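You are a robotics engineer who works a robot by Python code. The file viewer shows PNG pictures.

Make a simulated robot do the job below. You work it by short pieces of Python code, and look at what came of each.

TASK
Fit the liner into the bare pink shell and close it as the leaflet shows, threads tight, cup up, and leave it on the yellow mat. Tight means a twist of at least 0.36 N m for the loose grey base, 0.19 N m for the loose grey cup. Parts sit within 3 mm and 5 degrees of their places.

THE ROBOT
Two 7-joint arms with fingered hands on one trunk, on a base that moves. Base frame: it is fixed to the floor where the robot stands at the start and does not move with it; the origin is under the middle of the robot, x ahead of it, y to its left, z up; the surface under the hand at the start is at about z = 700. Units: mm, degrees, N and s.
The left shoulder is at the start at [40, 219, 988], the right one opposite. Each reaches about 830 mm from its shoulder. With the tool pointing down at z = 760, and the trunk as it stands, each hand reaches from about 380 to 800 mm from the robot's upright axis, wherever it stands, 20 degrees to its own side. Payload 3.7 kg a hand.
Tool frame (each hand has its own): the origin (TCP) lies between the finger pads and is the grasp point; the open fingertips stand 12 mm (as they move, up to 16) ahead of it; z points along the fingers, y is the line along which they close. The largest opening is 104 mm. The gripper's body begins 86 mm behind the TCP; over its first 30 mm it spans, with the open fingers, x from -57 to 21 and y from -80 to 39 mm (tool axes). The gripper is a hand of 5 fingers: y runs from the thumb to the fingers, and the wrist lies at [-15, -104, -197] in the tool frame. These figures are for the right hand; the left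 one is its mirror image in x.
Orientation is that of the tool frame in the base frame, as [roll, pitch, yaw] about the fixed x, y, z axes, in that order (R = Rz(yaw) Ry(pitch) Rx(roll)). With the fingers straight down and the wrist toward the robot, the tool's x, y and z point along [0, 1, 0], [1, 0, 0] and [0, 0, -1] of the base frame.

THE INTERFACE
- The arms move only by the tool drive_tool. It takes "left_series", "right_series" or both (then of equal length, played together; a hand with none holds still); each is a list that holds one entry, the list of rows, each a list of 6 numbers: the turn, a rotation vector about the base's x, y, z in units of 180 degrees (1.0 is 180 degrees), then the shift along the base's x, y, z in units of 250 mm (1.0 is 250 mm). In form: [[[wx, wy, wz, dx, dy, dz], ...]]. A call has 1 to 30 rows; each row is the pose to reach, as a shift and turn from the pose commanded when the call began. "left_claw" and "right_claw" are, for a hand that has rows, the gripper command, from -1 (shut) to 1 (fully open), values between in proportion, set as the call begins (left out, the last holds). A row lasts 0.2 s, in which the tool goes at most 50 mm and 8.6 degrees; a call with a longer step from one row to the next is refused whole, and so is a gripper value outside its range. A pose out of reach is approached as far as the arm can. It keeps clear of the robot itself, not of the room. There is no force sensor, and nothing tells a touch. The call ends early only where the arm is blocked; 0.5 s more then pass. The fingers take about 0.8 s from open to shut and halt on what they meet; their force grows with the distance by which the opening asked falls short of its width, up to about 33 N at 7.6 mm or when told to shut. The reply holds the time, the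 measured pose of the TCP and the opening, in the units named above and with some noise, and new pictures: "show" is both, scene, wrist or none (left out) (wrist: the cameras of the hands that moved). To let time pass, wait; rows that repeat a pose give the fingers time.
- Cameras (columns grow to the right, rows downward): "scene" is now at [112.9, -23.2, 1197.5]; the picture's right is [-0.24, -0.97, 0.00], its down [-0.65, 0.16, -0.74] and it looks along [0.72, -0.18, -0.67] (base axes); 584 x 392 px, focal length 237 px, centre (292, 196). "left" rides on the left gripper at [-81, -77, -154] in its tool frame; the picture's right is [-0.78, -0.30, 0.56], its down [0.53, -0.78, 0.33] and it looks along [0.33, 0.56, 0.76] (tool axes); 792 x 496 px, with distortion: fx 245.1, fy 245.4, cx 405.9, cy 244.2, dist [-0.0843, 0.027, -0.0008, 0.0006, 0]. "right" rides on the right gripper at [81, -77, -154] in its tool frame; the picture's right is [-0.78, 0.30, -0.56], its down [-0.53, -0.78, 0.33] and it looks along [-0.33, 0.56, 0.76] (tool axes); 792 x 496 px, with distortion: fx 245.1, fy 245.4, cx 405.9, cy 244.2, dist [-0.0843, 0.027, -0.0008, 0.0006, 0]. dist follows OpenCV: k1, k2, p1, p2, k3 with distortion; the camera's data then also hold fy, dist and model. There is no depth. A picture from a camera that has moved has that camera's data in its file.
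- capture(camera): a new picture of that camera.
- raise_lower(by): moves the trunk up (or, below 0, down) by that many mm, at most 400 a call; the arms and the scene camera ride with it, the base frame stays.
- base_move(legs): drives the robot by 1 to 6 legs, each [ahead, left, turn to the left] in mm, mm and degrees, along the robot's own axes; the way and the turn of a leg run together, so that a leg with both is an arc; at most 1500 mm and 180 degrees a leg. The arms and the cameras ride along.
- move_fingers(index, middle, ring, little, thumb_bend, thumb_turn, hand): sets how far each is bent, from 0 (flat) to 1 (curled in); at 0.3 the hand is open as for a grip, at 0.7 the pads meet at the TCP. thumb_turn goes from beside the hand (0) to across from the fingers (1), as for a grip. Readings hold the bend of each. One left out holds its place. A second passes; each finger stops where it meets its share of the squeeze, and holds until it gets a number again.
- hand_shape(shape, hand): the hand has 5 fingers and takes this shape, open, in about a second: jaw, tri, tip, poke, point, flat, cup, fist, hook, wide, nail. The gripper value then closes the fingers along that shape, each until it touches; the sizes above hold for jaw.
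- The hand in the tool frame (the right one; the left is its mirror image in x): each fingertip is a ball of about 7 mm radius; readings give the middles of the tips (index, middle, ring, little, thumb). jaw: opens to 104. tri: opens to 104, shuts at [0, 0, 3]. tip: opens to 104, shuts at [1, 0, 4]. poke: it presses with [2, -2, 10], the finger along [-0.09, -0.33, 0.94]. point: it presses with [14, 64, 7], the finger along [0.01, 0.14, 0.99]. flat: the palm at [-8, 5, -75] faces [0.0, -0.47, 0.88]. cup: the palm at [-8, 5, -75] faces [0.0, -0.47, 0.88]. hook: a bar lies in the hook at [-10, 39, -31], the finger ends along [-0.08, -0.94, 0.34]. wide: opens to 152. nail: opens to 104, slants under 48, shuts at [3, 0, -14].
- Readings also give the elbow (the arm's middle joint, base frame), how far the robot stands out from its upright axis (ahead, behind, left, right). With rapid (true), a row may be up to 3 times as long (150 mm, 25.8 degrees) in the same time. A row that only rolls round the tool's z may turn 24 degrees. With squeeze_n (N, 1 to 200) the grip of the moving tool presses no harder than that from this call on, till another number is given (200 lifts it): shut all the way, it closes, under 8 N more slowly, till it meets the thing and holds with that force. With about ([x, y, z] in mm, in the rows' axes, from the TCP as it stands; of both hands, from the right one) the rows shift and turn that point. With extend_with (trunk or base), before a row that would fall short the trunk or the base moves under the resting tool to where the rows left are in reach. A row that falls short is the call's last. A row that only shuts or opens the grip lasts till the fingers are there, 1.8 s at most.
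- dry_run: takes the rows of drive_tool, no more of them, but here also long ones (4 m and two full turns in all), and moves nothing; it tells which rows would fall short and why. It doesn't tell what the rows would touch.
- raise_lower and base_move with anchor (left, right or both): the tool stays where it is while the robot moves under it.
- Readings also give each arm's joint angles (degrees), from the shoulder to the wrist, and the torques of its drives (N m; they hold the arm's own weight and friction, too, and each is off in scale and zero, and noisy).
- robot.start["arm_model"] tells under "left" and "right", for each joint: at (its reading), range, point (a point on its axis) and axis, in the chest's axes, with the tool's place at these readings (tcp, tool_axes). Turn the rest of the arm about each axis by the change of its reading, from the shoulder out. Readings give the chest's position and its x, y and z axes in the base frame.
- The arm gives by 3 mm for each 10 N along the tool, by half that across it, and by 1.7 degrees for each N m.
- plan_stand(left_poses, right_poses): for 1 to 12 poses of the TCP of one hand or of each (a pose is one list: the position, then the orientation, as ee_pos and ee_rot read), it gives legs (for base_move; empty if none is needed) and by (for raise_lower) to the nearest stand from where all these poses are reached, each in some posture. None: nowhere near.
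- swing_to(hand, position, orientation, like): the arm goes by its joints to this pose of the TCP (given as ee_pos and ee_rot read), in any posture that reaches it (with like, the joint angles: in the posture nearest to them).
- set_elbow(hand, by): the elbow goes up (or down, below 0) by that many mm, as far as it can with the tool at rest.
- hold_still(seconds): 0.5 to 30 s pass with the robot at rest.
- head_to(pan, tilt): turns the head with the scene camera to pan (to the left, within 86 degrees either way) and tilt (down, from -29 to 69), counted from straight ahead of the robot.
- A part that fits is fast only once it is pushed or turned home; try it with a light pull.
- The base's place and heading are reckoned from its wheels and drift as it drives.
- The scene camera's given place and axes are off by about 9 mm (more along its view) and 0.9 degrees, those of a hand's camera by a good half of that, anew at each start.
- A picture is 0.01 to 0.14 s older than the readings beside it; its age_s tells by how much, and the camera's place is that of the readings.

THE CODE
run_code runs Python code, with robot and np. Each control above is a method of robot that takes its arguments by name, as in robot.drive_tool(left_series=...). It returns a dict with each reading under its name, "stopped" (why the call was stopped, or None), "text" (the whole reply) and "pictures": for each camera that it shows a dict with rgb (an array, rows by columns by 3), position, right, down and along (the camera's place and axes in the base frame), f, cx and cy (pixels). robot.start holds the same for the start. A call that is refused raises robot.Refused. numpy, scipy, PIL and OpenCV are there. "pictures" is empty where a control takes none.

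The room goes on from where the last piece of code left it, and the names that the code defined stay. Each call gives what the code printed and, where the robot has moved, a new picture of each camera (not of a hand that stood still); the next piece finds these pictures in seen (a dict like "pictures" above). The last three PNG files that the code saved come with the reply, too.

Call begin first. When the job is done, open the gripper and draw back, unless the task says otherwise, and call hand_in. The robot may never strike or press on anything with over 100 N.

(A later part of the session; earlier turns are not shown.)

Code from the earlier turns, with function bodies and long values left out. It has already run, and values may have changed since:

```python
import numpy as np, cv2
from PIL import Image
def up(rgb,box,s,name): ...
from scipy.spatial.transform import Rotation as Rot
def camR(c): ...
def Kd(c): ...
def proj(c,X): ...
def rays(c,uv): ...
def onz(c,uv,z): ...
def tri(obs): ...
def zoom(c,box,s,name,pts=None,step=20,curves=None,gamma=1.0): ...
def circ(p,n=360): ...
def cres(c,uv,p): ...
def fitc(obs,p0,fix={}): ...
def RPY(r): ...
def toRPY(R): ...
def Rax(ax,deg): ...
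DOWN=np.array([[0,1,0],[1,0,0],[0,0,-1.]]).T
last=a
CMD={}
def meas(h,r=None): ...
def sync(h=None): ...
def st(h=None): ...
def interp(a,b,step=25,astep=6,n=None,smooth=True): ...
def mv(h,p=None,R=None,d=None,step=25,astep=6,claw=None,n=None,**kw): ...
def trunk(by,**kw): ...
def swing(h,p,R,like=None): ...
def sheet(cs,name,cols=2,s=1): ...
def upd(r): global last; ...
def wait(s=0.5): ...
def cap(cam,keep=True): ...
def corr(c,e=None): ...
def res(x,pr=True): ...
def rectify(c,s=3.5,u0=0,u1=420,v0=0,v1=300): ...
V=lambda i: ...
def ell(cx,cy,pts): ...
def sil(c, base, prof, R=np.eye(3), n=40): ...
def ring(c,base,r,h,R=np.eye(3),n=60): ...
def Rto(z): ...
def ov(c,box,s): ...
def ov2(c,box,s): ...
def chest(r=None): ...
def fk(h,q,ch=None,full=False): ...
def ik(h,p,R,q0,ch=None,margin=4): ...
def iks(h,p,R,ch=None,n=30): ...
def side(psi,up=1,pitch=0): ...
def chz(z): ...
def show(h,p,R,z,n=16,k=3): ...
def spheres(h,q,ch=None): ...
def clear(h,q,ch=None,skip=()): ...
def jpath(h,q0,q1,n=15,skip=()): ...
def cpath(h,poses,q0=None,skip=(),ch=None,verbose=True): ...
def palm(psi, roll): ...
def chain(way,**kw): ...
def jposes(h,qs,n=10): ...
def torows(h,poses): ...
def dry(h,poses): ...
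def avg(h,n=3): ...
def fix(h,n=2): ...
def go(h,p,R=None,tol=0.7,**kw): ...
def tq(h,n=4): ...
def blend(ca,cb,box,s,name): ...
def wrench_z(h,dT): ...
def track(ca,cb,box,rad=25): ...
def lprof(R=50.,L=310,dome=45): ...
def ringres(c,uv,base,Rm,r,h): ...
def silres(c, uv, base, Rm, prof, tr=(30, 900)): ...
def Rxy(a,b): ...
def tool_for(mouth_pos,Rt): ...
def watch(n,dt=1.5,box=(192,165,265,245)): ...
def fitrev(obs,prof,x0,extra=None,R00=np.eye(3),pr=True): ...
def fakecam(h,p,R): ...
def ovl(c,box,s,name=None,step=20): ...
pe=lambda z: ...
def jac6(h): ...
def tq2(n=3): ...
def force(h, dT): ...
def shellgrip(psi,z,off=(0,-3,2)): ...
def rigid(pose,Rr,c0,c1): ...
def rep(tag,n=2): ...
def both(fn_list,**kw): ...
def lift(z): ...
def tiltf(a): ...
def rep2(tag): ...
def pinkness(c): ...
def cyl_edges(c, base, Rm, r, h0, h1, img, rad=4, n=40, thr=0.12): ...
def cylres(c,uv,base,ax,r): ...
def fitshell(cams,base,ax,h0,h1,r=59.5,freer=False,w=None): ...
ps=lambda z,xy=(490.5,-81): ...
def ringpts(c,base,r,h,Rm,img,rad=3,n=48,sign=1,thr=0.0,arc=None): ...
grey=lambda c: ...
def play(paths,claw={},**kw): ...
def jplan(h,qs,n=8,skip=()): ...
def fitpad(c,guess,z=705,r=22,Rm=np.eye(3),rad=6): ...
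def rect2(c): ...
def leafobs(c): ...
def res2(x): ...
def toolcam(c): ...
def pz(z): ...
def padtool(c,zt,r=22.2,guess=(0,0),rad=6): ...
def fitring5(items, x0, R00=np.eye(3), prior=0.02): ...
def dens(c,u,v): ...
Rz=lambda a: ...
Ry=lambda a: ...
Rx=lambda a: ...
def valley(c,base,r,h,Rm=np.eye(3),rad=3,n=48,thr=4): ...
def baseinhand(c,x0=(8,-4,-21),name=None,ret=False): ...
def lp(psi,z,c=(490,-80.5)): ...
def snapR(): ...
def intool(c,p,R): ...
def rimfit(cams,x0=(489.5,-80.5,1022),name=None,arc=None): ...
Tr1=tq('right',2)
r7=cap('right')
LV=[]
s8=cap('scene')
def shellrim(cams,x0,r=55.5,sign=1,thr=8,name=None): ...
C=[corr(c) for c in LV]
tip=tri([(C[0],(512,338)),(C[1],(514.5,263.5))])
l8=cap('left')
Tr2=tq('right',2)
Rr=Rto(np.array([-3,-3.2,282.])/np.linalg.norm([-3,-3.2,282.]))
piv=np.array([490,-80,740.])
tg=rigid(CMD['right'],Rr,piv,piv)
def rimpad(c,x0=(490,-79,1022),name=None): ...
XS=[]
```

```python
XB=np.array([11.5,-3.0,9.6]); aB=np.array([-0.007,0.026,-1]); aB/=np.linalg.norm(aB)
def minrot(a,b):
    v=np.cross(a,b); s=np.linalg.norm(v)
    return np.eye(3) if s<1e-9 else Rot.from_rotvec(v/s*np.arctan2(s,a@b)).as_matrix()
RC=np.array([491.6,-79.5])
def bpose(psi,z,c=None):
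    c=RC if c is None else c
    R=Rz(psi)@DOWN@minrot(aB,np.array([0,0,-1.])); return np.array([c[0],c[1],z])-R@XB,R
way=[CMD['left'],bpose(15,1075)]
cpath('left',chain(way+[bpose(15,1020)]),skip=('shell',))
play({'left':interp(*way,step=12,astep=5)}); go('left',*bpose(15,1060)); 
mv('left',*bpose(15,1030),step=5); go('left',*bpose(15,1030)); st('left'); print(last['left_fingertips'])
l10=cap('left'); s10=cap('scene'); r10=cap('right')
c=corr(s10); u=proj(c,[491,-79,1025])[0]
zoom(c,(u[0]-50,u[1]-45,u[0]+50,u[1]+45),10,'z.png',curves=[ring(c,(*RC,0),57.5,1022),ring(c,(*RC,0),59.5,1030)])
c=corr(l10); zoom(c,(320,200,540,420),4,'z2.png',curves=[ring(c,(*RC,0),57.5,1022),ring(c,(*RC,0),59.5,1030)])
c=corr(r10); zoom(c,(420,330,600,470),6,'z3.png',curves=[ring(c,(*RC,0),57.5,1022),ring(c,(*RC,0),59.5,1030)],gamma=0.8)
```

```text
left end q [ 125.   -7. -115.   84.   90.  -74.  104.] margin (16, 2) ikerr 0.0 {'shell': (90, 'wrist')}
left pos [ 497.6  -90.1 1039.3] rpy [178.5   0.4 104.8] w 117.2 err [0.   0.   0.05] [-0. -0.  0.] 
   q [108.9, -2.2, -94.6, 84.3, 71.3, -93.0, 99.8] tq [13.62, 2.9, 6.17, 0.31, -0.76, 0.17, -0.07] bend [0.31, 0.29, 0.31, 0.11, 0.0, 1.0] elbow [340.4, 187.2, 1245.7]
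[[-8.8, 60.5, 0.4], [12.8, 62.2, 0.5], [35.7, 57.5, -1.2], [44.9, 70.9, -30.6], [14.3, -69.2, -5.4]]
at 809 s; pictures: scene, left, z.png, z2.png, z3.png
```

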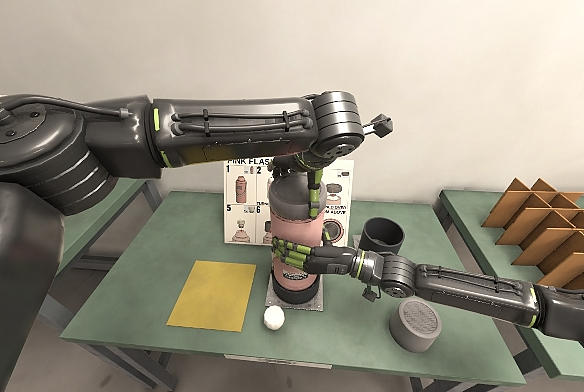

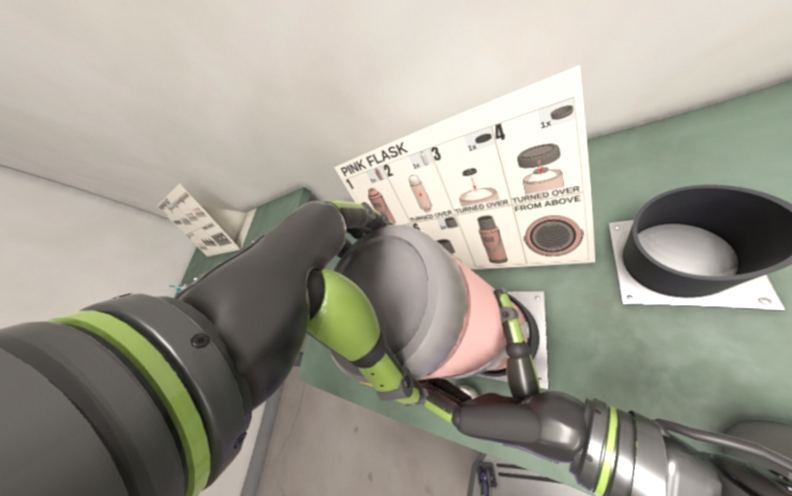

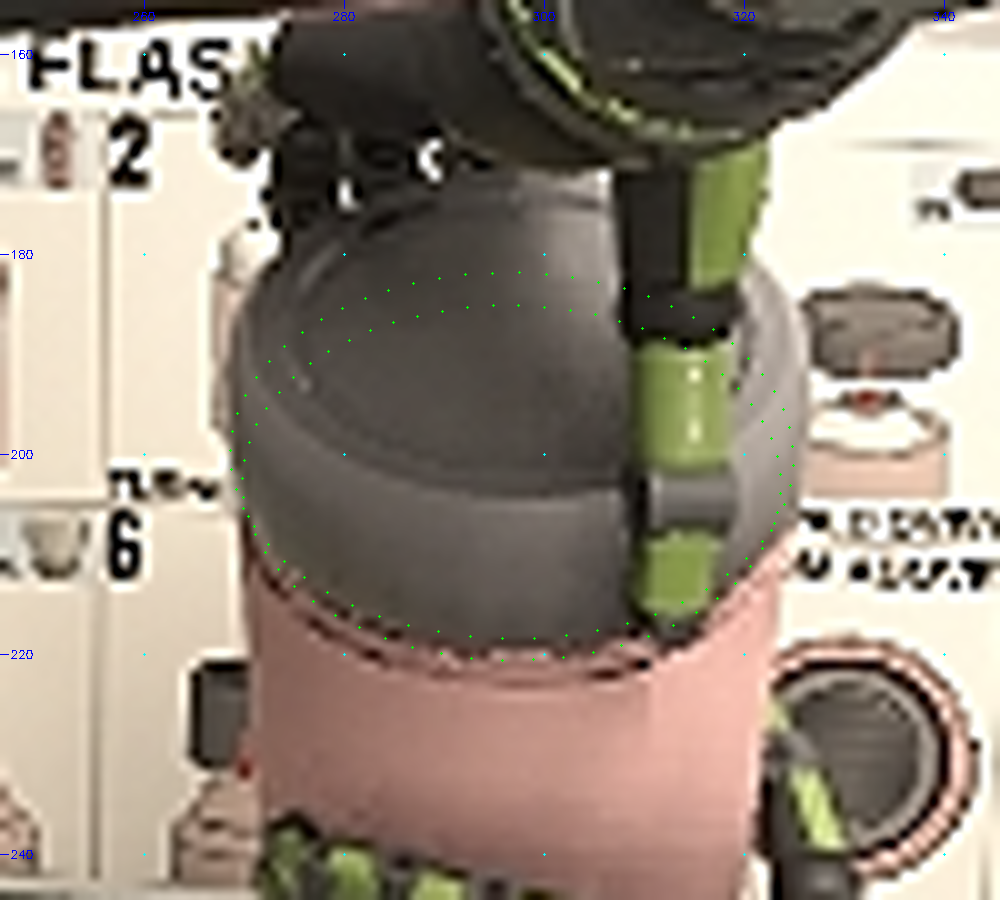

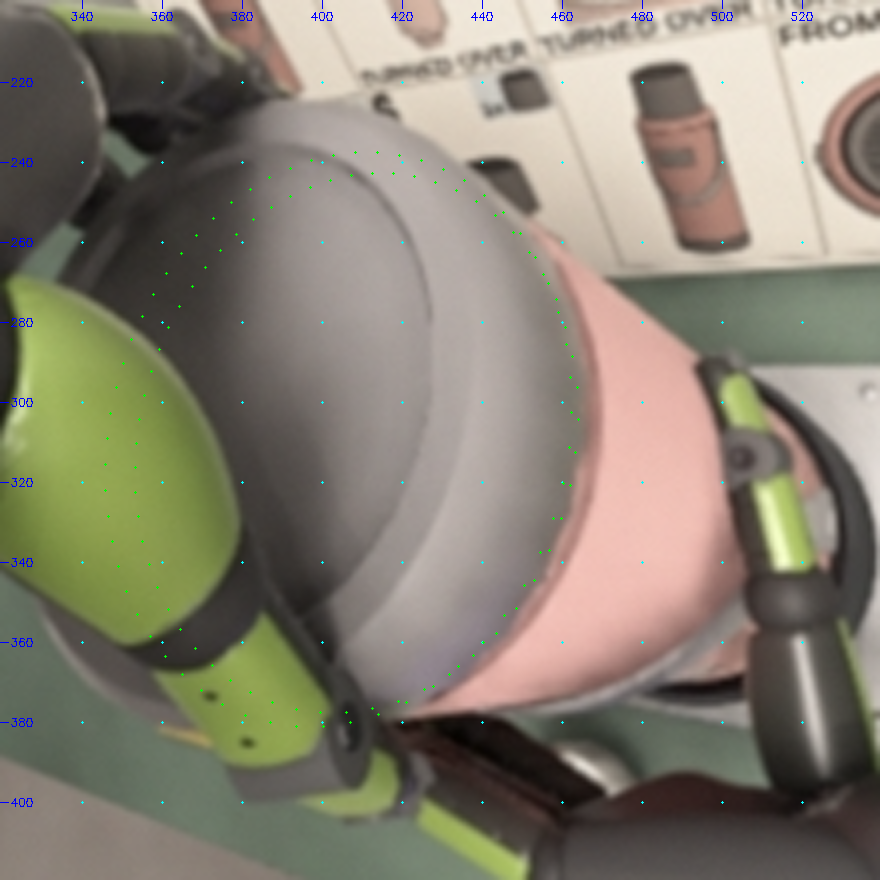

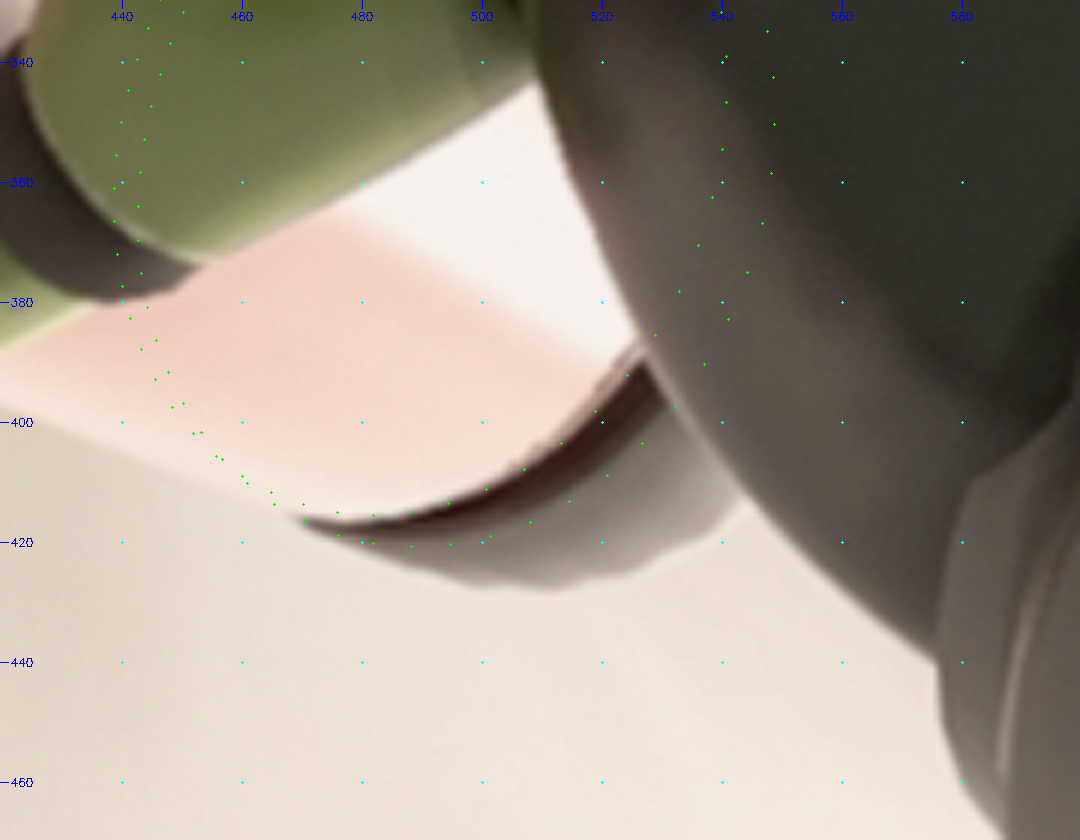

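```python
mv('left',*bpose(15,1028),n=1); TT0=tq2(3)
def ff(T,T0=None):
    T0=TT0 if T0 is None else T0
    return np.round(force('left',T[0]-T0[0]),1),np.round(force('right',T[1]-T0[1]),1)
for z in (1026,1024,1022.5,1021,1019.5,1018):
    mv('left',*bpose(15,z),n=1); T=tq2(3); fl,fr=ff(T); p,R=meas('left')
    print(z,np.round(p+R@XB,1),fl,fr,np.round(T[0]-TT0[0],2)[4:])
    if fl[2]<-5: break
print(last['left_fingertips'])
l11=cap('left'); s11=cap('scene'); r11=cap('right')
c=corr(s11); u=proj(c,[491,-79,1025])[0]
a=zoom(c,(u[0]-45,u[1]-35,u[0]+45,u[1]+35),9,None); b=zoom(r11,(440,350,560,450),6.3,None,gamma=0.8)
Image.fromarray(np.hstack([a[:630],b[:630]])).save('z.png'); zoom(l11,(320,200,540,420),4,'z2.png')
print(track(l10,l11,(385,230,432,290),5))
```

```text
1026 [ 490.7  -80.  1026.7] [-0.1 -0.1  0.1] [ 0.1 -0.1  0.1] [-0.    0.01  0.05]
1024 [ 490.2  -79.5 1025.1] [-0.3  0.1 -1. ] [-1.1 -1.2  0.6] [ 0.15 -0.03  0.02]
1022.5 [ 490.5  -79.3 1024.7] [-0.  -0.2 -2.7] [-1.  -1.   0.7] [0.29 0.05 0.02]
1021 [ 491.6  -78.9 1022.6] [-1.  -0.7 -1.9] [-0.7 -0.2  0.5] [0.43 0.15 0.  ]
1019.5 [ 491.6  -79.  1022.4] [-1.  -1.4 -4.9] [-0.3  0.6  0.9] [ 0.73  0.33 -0.01]
1018 [ 491.9  -78.6 1022.2] [-0.  -1.4 -6.6] [-1.5 -0.5  1.4] [ 0.75  0.34 -0.01]
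[[-8.6, 60.1, 0.5], [12.8, 62.2, 0.5], [35.3, 58.1, -0.5], [44.9, 70.9, -30.6], [13.7, -69.8, -5.7]]
[-0.54 -0.39  0.99]
at 824 s; pictures: scene, left, z.png, z2.png
```

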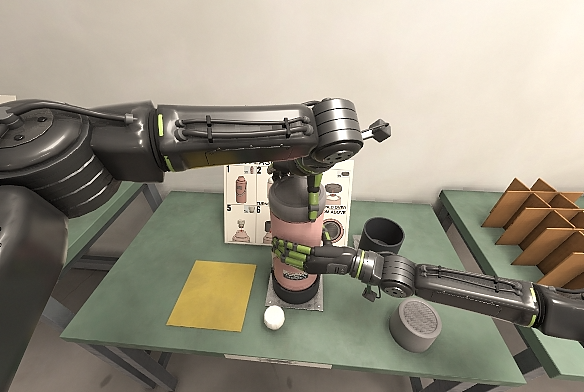

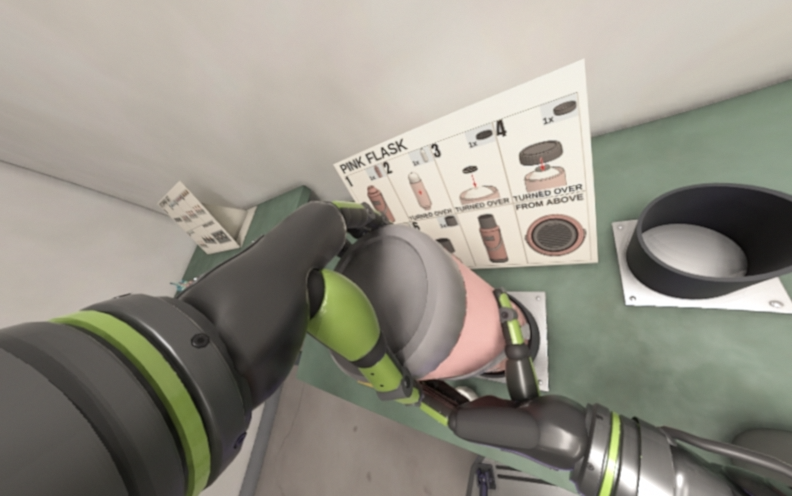

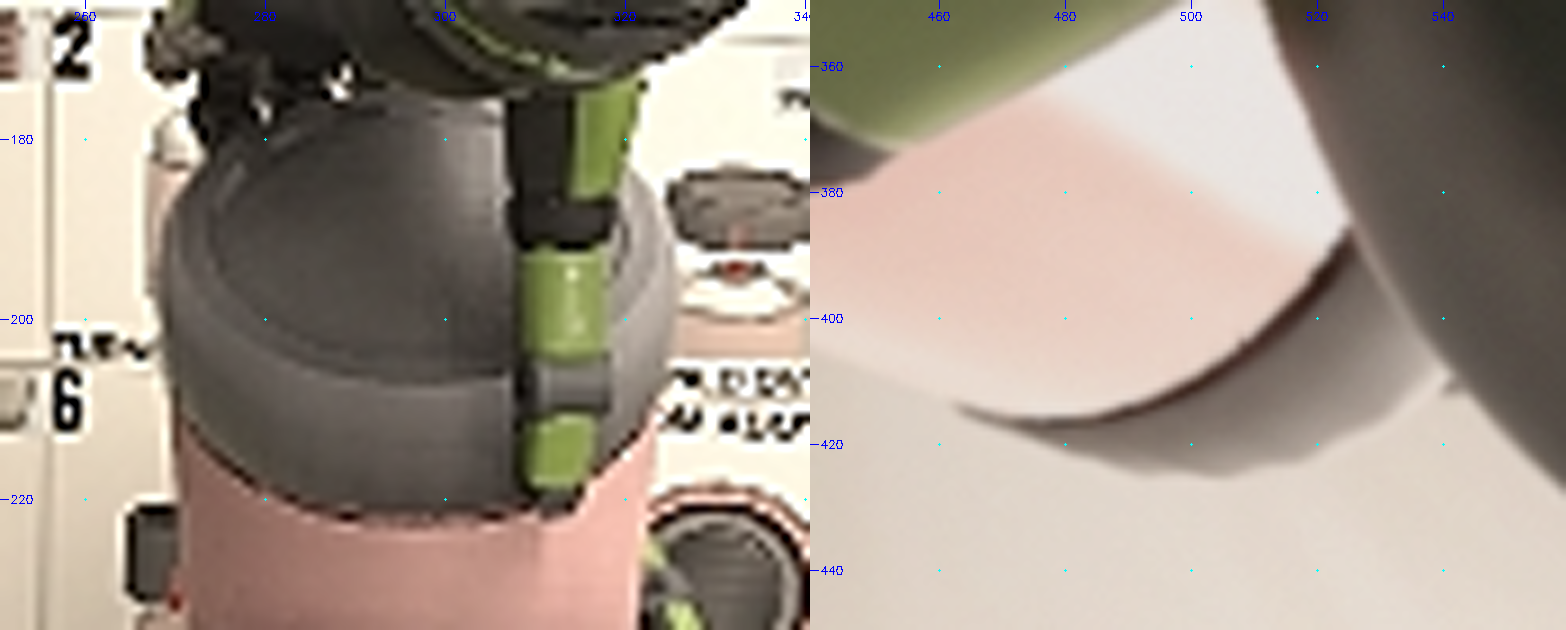

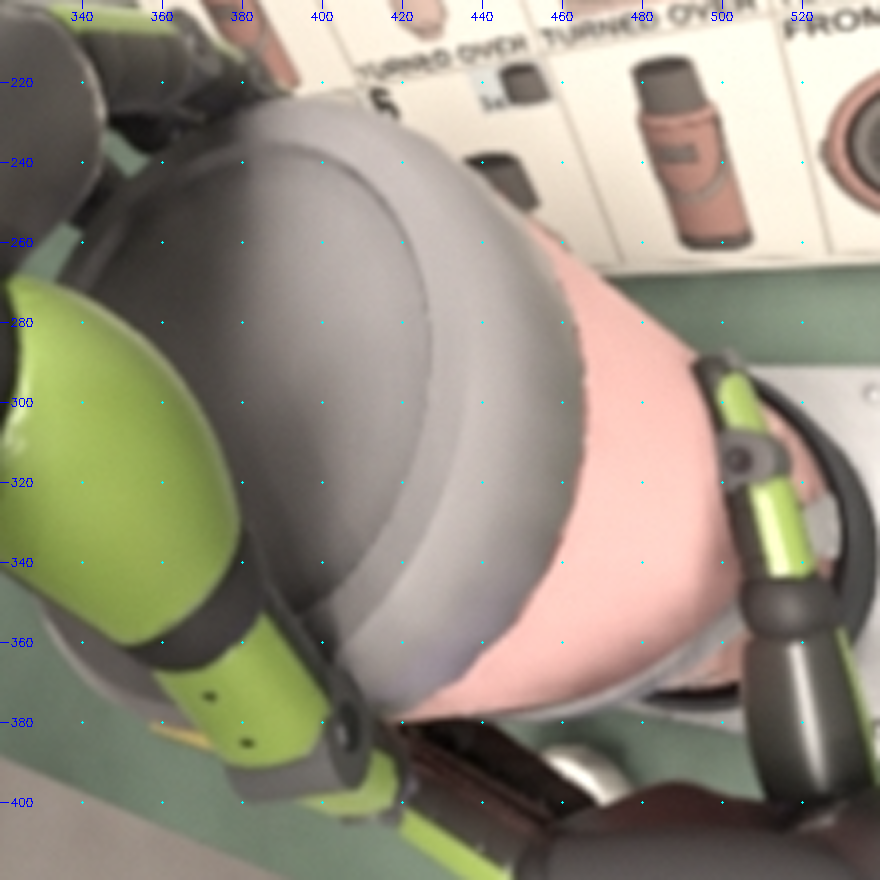

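```python
def wrench(h,dT,at):
    J=jac6(h); P_,R_=meas(h); w=np.array([.3,.3,.4,.4,2,2,4])
    W=np.linalg.lstsq(J.T*w[:,None],dT*w,rcond=None)[0]
    return W[:3],W[3:]+np.cross((P_-np.array(at))/1000,W[:3])
LOG=[]
def turn(psi0,psi1,z0,dz=0,step=5,lim=0.2,j7=None,pose=None,h='left',X=None,every=1):
    pose=pose or bpose; X=XB if X is None else X
    n=int(round(abs(psi1-psi0)/step)); j7=TT0[0 if h=='left' else 1][6] if j7 is None else j7
    for i in range(1,n+1):
        psi=psi0+(psi1-psi0)*i/n; z=z0+dz*i/n; tg=pose(psi,z)
        r=mv(h,*tg,n=1); p,R=meas(h); e=np.degrees(Rot.from_matrix(R@tg[1].T).as_rotvec())
        T=np.array([last['left_joint torques'],last['right_joint torques']]); k=0 if h=='left' else 1
        c=p+R@X; LOG.append((psi,z,c,e,T))
        if i%every==0 or abs(T[k][6]-j7)>lim: print(round(psi,1),round(z,1),np.round(c,1),np.round(e,1),'J7',round(T[k][6]-j7,2),'other',np.round(T[1-k]-TT0[1-k],2)[3:])
        if r.get('stopped') or abs(T[k][6]-j7)>lim: print('stop',r.get('stopped')); break
    return psi,z
psi,z=turn(15,-45,1018.5)
print(last['left_fingertips'],last['right_fingertips'])
def look(name='z.png'):
    l=cap('left'); s=cap('scene'); r=cap('right')
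    a=zoom(s,(252,165,342,235),9,None); b=zoom(r,(440,350,560,450),6.3,None,gamma=0.8)
    Image.fromarray(np.hstack([a[:630],b[:630]])).save(name); return l,s,r
l12,s12,r12=look(); print(track(l11,l12,(385,230,432,290),5),track(r11,r12,(280,135,370,205),10))
```

```text
10.0 1018.5 [ 492.7  -79.5 1022.5] [-0.1 -0.2  0.2] J7 0.01 other [ 0.75 -0.04  0.39 -0.09]
5.0 1018.5 [ 491.7  -78.8 1023.3] [-0.1 -0.3  0.2] J7 -0.08 other [ 0.88 -0.02  0.36 -0.05]
0.0 1018.5 [ 490.5  -78.8 1021.8] [ 0.1 -0.5  0.3] J7 -0.08 other [ 0.35 -0.07  0.51  0.01]
-5.0 1018.5 [ 491.2  -78.7 1022.2] [-0.2 -0.3  0.4] J7 0.08 other [ 0.96 -0.    0.3  -0.02]
-10.0 1018.5 [ 492.4  -79.2 1023.1] [-0.2 -0.3  0.4] J7 -0.04 other [ 0.49 -0.03  0.41  0.01]
-15.0 1018.5 [ 491.7  -78.7 1022.7] [ 0.1 -0.   0.4] J7 0.01 other [ 0.23 -0.    0.43  0.02]
-20.0 1018.5 [ 491.   -79.6 1022.3] [ 0.  -0.2  0.3] J7 0.01 other [ 0.6   0.05  0.3  -0.12]
-25.0 1018.5 [ 490.9  -78.2 1022. ] [ 0.  -0.2  0.3] J7 0.07 other [ 0.67 -0.    0.28 -0.  ]
-30.0 1018.5 [ 490.9  -79.2 1022.3] [-0.  -0.   0.4] J7 -0.08 other [ 0.67 -0.05  0.45 -0.03]
-35.0 1018.5 [ 491.1  -79.2 1022.1] [-0.1 -0.3  0.5] J7 -0.06 other [0.75 0.04 0.36 0.04]
-40.0 1018.5 [ 491.3  -79.7 1022. ] [-0.1 -0.2  0.4] J7 -0.02 other [ 1.06  0.03  0.3  -0.02]
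-45.0 1018.5 [ 491.1  -77.7 1021. ] [-0.1 -0.2  0.5] J7 -0.07 other [ 0.76  0.03  0.3  -0.07]
[[-8.6, 60.1, 0.5], [14.4, 61.6, 0.2], [35.3, 58.1, -0.5], [44.9, 70.9, -30.6], [14.4, -70.4, -5.9]] [[5.4, 66.0, -0.6], [-11.3, 62.4, 2.4], [-27.8, 61.6, -0.8], [-44.5, 62.4, -23.4], [-0.3, -63.4, 0.2]]
[-1.14 -1.03  0.8 ] [-0.05  0.24  1.  ]
at 831 s; pictures: scene, left, z.png
```

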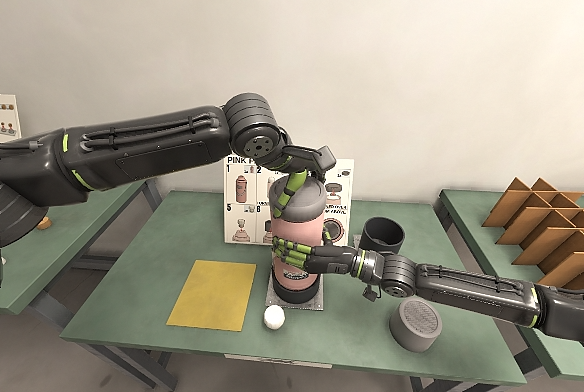

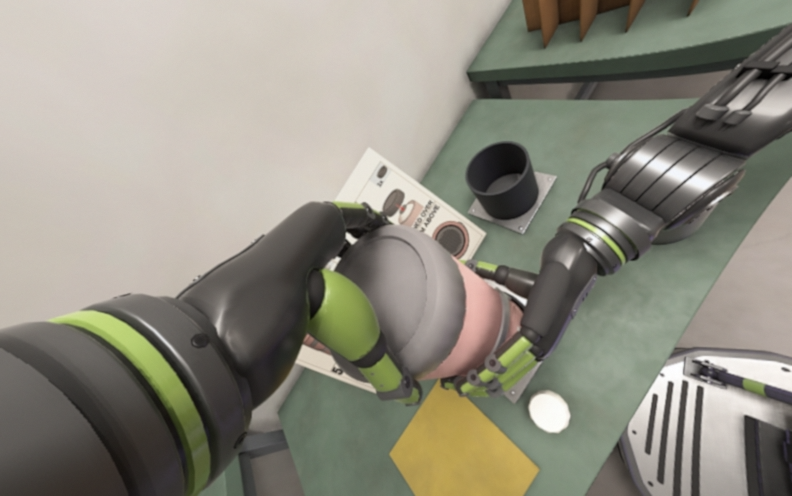

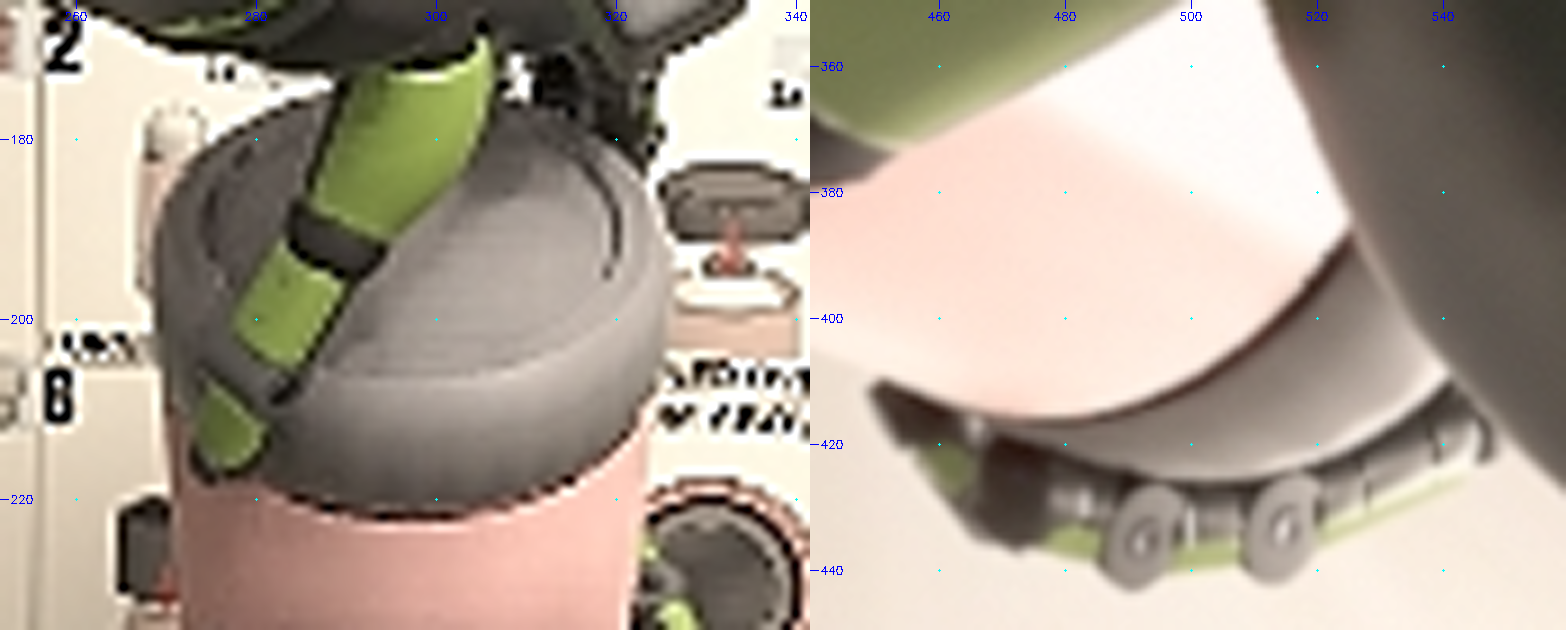

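```python
cpath('left',[bpose(p_,1018) for p_ in range(-45,-131,-5)],skip=('shell',))
psi,z=turn(-45,-125,1018.5,dz=-0.5)
print(last['left_fingertips'],last['right_fingertips'],last['left_joint angles'])
l13,s13,r13=look(); print(track(l11,l13,(385,230,432,290),5),track(r11,r13,(280,135,370,205),10))
```

```text
left end q [ 92.  -1. -73.  48. 118. -96. -75.] margin (19, 6) ikerr 0.0 {'shell': (88, 'wrist')}
-50.0 1018.5 [ 490.4  -79.6 1021.6] [-0.2 -0.1  0.2] J7 -0.06 other [ 0.18 -0.05  0.46  0.02]
-55.0 1018.4 [ 492.7  -78.4 1021.1] [-0.2  0.1  0.2] J7 -0.06 other [ 1.15 -0.    0.41 -0.  ]
-60.0 1018.4 [ 491.4  -79.2 1021.8] [-0.1 -0.1  0.2] J7 -0.07 other [ 1.48  0.02  0.36 -0.03]
-65.0 1018.4 [ 490.9  -79.4 1021.8] [-0.1 -0.1  0.2] J7 -0.08 other [ 1.49 -0.15  0.44 -0.07]
-70.0 1018.3 [ 491.4  -79.4 1022.1] [ 0.  -0.1  0.5] J7 0.03 other [ 1.43 -0.01  0.28 -0.09]
-75.0 1018.3 [ 491.6  -80.8 1022.8] [-0.1 -0.1  0.2] J7 0.01 other [ 1.9  -0.05  0.23 -0.02]
-80.0 1018.3 [ 491.7  -80.  1021.7] [-0.1 -0.1  0.5] J7 0.04 other [ 1.5  -0.06  0.24 -0.08]
-85.0 1018.2 [ 490.6  -78.9 1022.8] [0.2 0.2 0.4] J7 -0.09 other [ 1.77 -0.15  0.37 -0.03]
-90.0 1018.2 [ 491.9  -78.5 1022.4] [-0.  -0.   0.4] J7 -0.07 other [ 1.65 -0.19  0.24  0.05]
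-95.0 1018.2 [ 491.2  -78.7 1022.8] [-0.  -0.1  0.3] J7 -0.13 other [ 1.32 -0.13  0.4   0.01]
-100.0 1018.2 [ 490.7  -79.4 1021.2] [-0.1  0.   0.6] J7 -0.15 other [ 1.71 -0.09  0.19  0.1 ]
-105.0 1018.1 [ 491.4  -80.5 1022.2] [ 0.1 -0.1  0.4] J7 -0.13 other [ 1.9  -0.03  0.13 -0.07]
-110.0 1018.1 [ 491.2  -78.1 1021.8] [-0.  -0.1  0.4] J7 -0.15 other [ 1.12 -0.12  0.2  -0.08]
-115.0 1018.1 [ 491.7  -79.1 1022.1] [-0.1  0.2  0.1] J7 -0.12 other [ 1.54 -0.09  0.13 -0.01]
-120.0 1018.0 [ 491.2  -79.3 1021.5] [-0.   0.1  0.4] J7 -0.21 other [ 0.94 -0.1   0.12  0.01]
stop None
[[-8.2, 60.7, 0.1], [13.5, 62.7, -0.3], [34.8, 56.8, -0.9], [44.9, 70.9, -30.6], [12.8, -69.8, -4.5]] [[6.0, 65.8, -0.7], [-11.2, 62.3, 3.5], [-28.1, 61.3, -1.3], [-44.5, 62.4, -23.4], [-0.3, -63.4, 0.2]] [90.9, 3.9, -72.4, 57.1, 116.4, -89.0, -63.0]
[-1.48 -0.8   0.87] [-0.23  0.61  0.99]
at 840 s; pictures: scene, left, z.png
```

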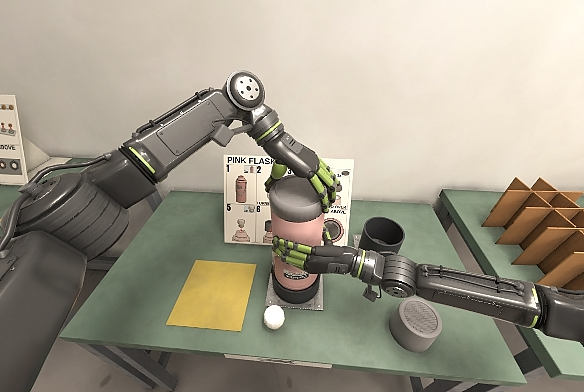

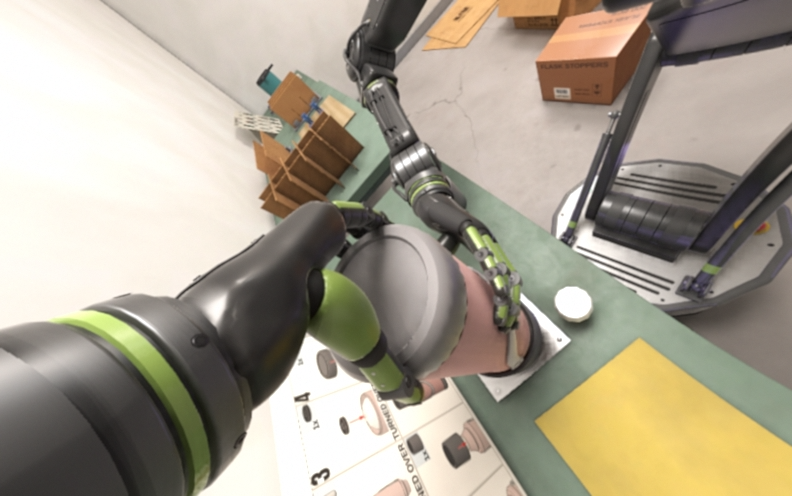

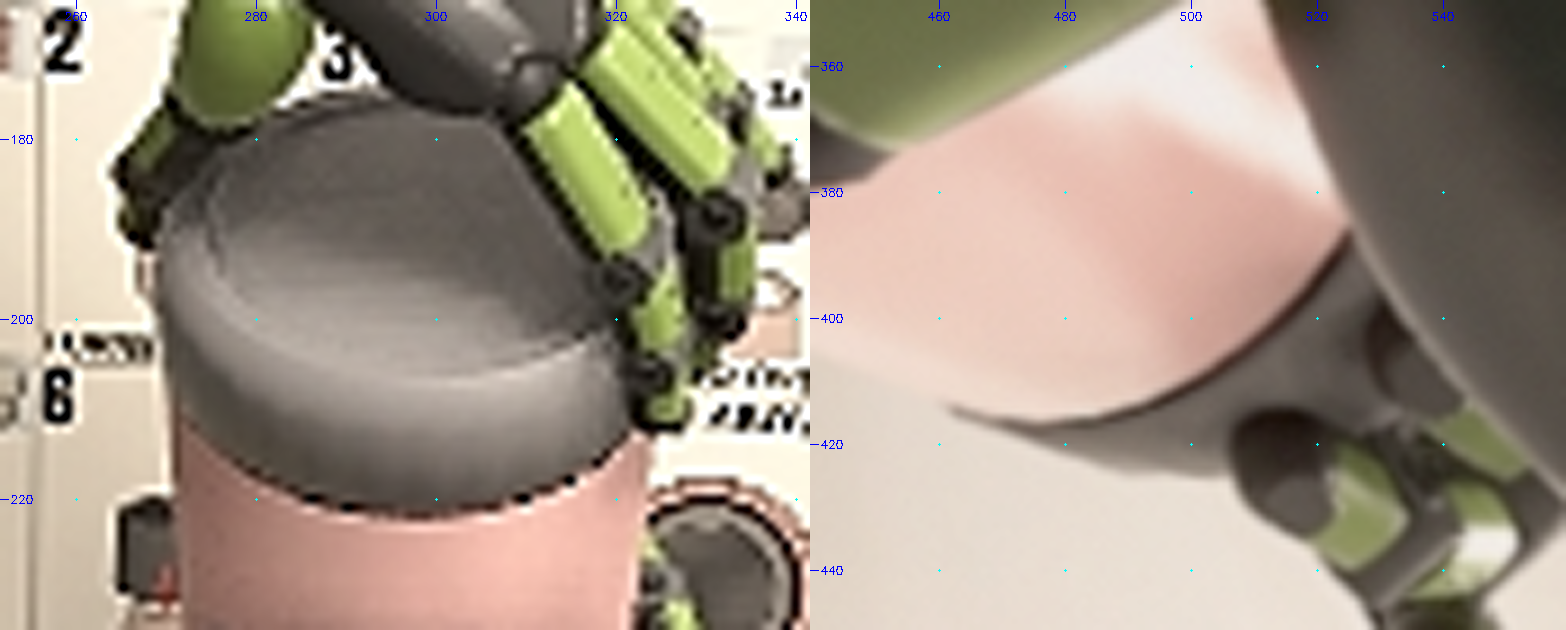

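```python
Ta=tq2(3); rows=[]
for z in (1020,1022,1024,1026,1028):
    mv('left',*bpose(psi,z),n=1); T=tq2(3); fl,fr=ff(T,Ta); p,R=meas('left')
    rr_=cap('right'); rows.append(zoom(rr_,(450,375,540,435),5,None,step=0,gamma=0.8))
    print(z,np.round(p+R@XB,1),fl,fr,np.round(T[0]-Ta[0],2)[4:],np.round(track(r13,rr_,(280,135,370,205),10),2))
    if fl[2]>13: break
Image.fromarray(np.vstack([np.hstack((rows+[rows[-1]]*6)[k:k+3]) for k in (0,3)])).save('z2.png')
l14,s14,r14=look(); print(last['left_fingertips'],track(l13,l14,(385,230,432,290),5))
```

```text
1020 [ 491.3  -78.9 1021.7] [0.6 1.2 3.7] [ 0.2 -0.2  0.1] [0.18 0.01 0.02] [0.03 0.03 1.  ]
1022 [ 491.6  -79.2 1022. ] [0.6 1.4 7.3] [-1.2 -1.1 -0.1] [ 0.51  0.08 -0.  ] [ 0.15 -0.05  1.  ]
1024 [ 492.7  -80.5 1023.6] [ 1.3  1.7 12.6] [ 0.1 -0.7 -0.9] [0.91 0.3  0.02] [ 0.51 -0.27  0.99]
1026 [ 491.5  -79.4 1023.1] [ 0.9  2.4 17.1] [ 0.2 -1.2 -2.2] [1.39 0.29 0.05] [ 0.47 -0.11  0.98]
[[-8.6, 60.8, 1.1], [13.1, 61.4, 0.1], [34.6, 56.5, -0.6], [44.9, 70.9, -30.6], [12.0, -69.9, -5.2]] [1.3  0.56 0.99]
at 849 s; pictures: scene, z2.png, z.png
```

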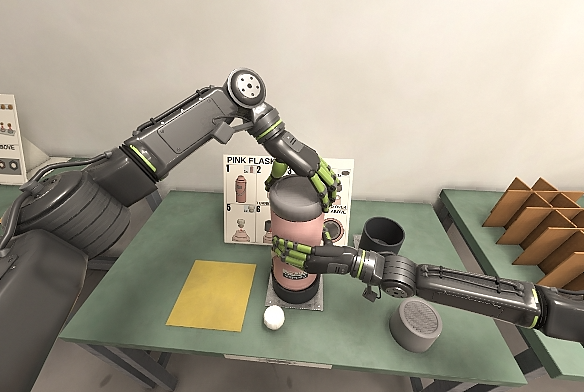

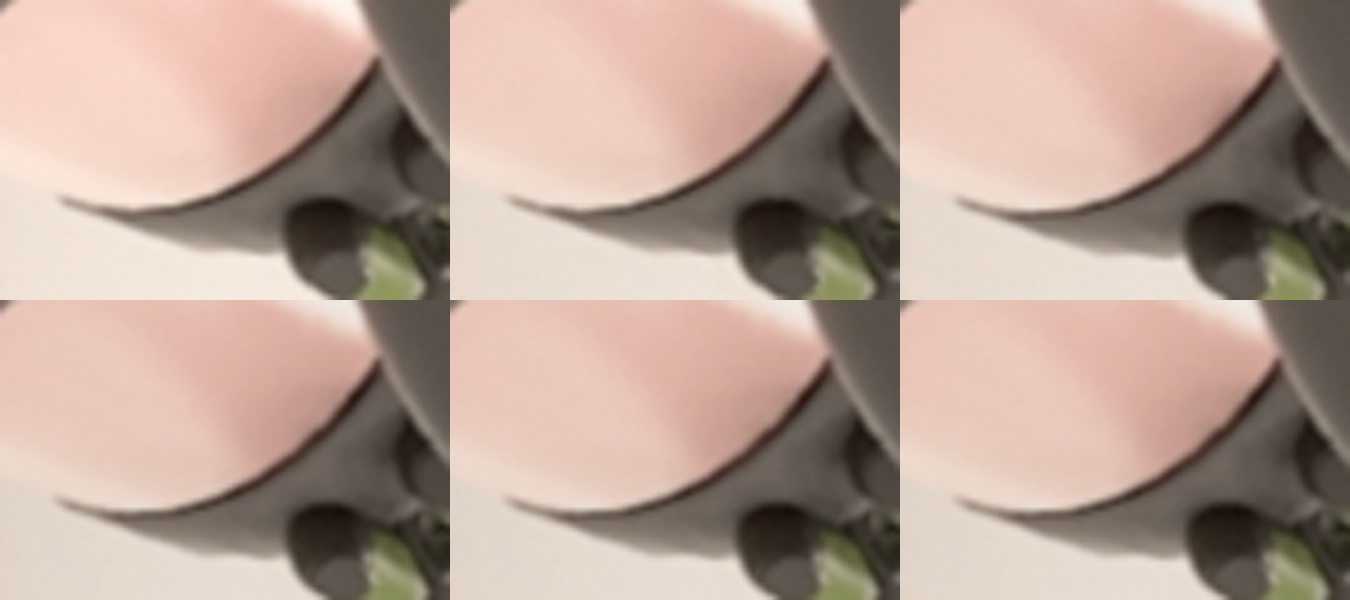

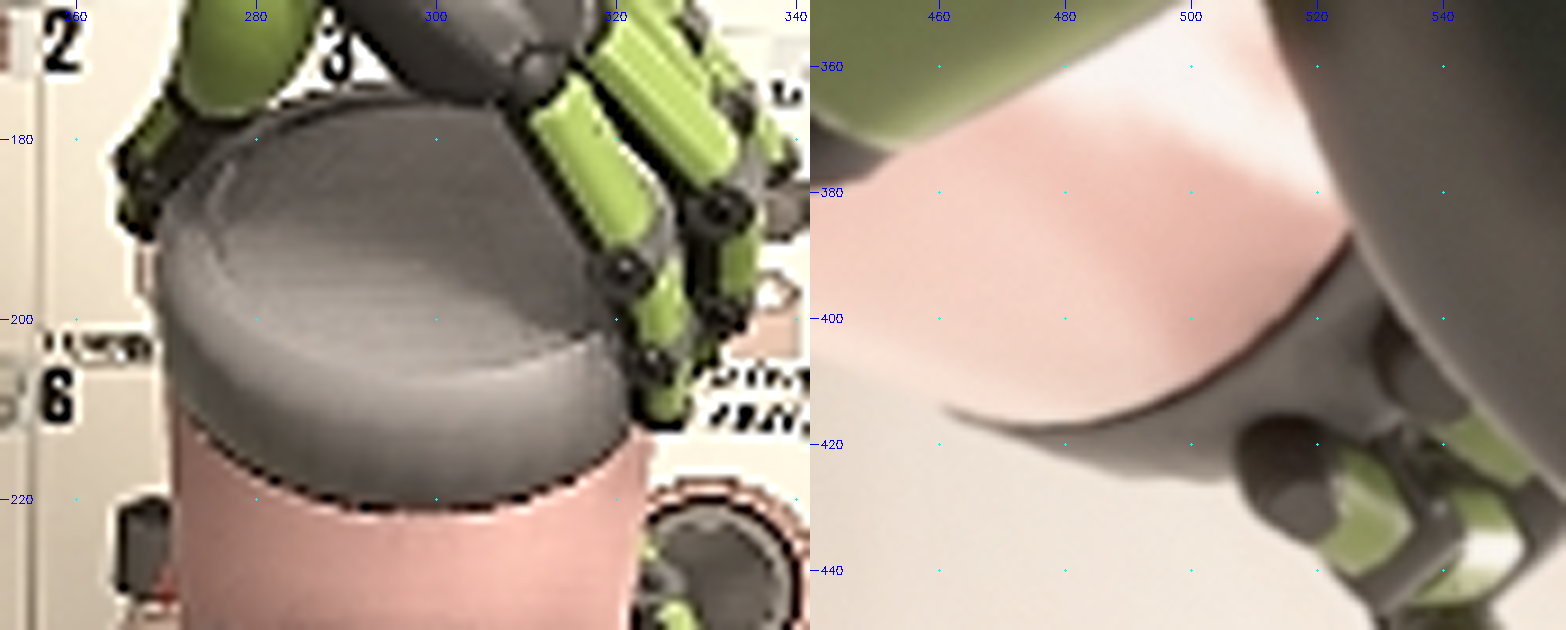

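```python
mv('left',*bpose(psi,1021.5),n=2); 
mv('left',n=1,claw=1.0); wait(0.5); print(last['left_width'],last['left_fingertips'])
l15,s15,r15=look('z2.png')
XB0,aB0=XB.copy(),aB.copy()
XB=np.array([9.0,-3.0,9.0]); aB=np.array([0,0,-1.])
path=[bpose(p_,1022.5) for p_ in np.arange(psi,25.1,5)[1:]]
cpath('left',path,skip=('shell',)); play({'left':path}); go('left',*bpose(25,1021.5)); st('left')
l16,s16,r16=look(); TTo=tq2(3); print(ff(TTo)[1])
c=corr(l16); a=valley(c,(*RC,0),46.9,1052.5,thr=2.5,rad=3,n=90); a=a[(a[:,0]>385)&(a[:,1]<345)]; print(fitc([(c,a)],[*RC,1052.5,46.9],fix={3:46.9}),len(a))
zoom(c,(320,180,540,440),3.5,'z3.png',pts=a,curves=[ring(c,(*RC,0),46.9,1052.5),ring(c,(*RC,0),59.5,1022)])
```

```text
152.1 [[-6.4, 82.5, -13.4], [11.8, 82.8, -12.6], [28.1, 83.9, -17.3], [44.8, 77.5, -38.1], [-0.4, -83.9, -16.6]]
left end q [109.  -5. -96.  79.  75. -97. 106.] margin (18, 2) ikerr 0.0 {'shell': (94, 'wrist')}
left pos [ 498.9  -86.7 1030.1] rpy [-179.8    0.2  115.1] w 151.8 err [ 0.78 -0.31 -0.4 ] [-0.27  0.1   0.1 ] 
   q [107.0, -5.2, -94.3, 79.0, 72.4, -98.7, 106.1] tq [14.13, 2.49, 5.76, -0.29, -0.69, 0.05, -0.07] bend [0.14, 0.16, 0.13, 0.0, 0.0, 1.0] elbow [338.9, 172.0, 1237.6]
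[ 0.1 -0.8  0.5]
(array([ 494.78,  -78.4 , 1047.53,   46.9 ]), np.float64(0.22344273267372405)) 21
at 863 s; pictures: scene, left, z2.png, z.png, z3.png
```

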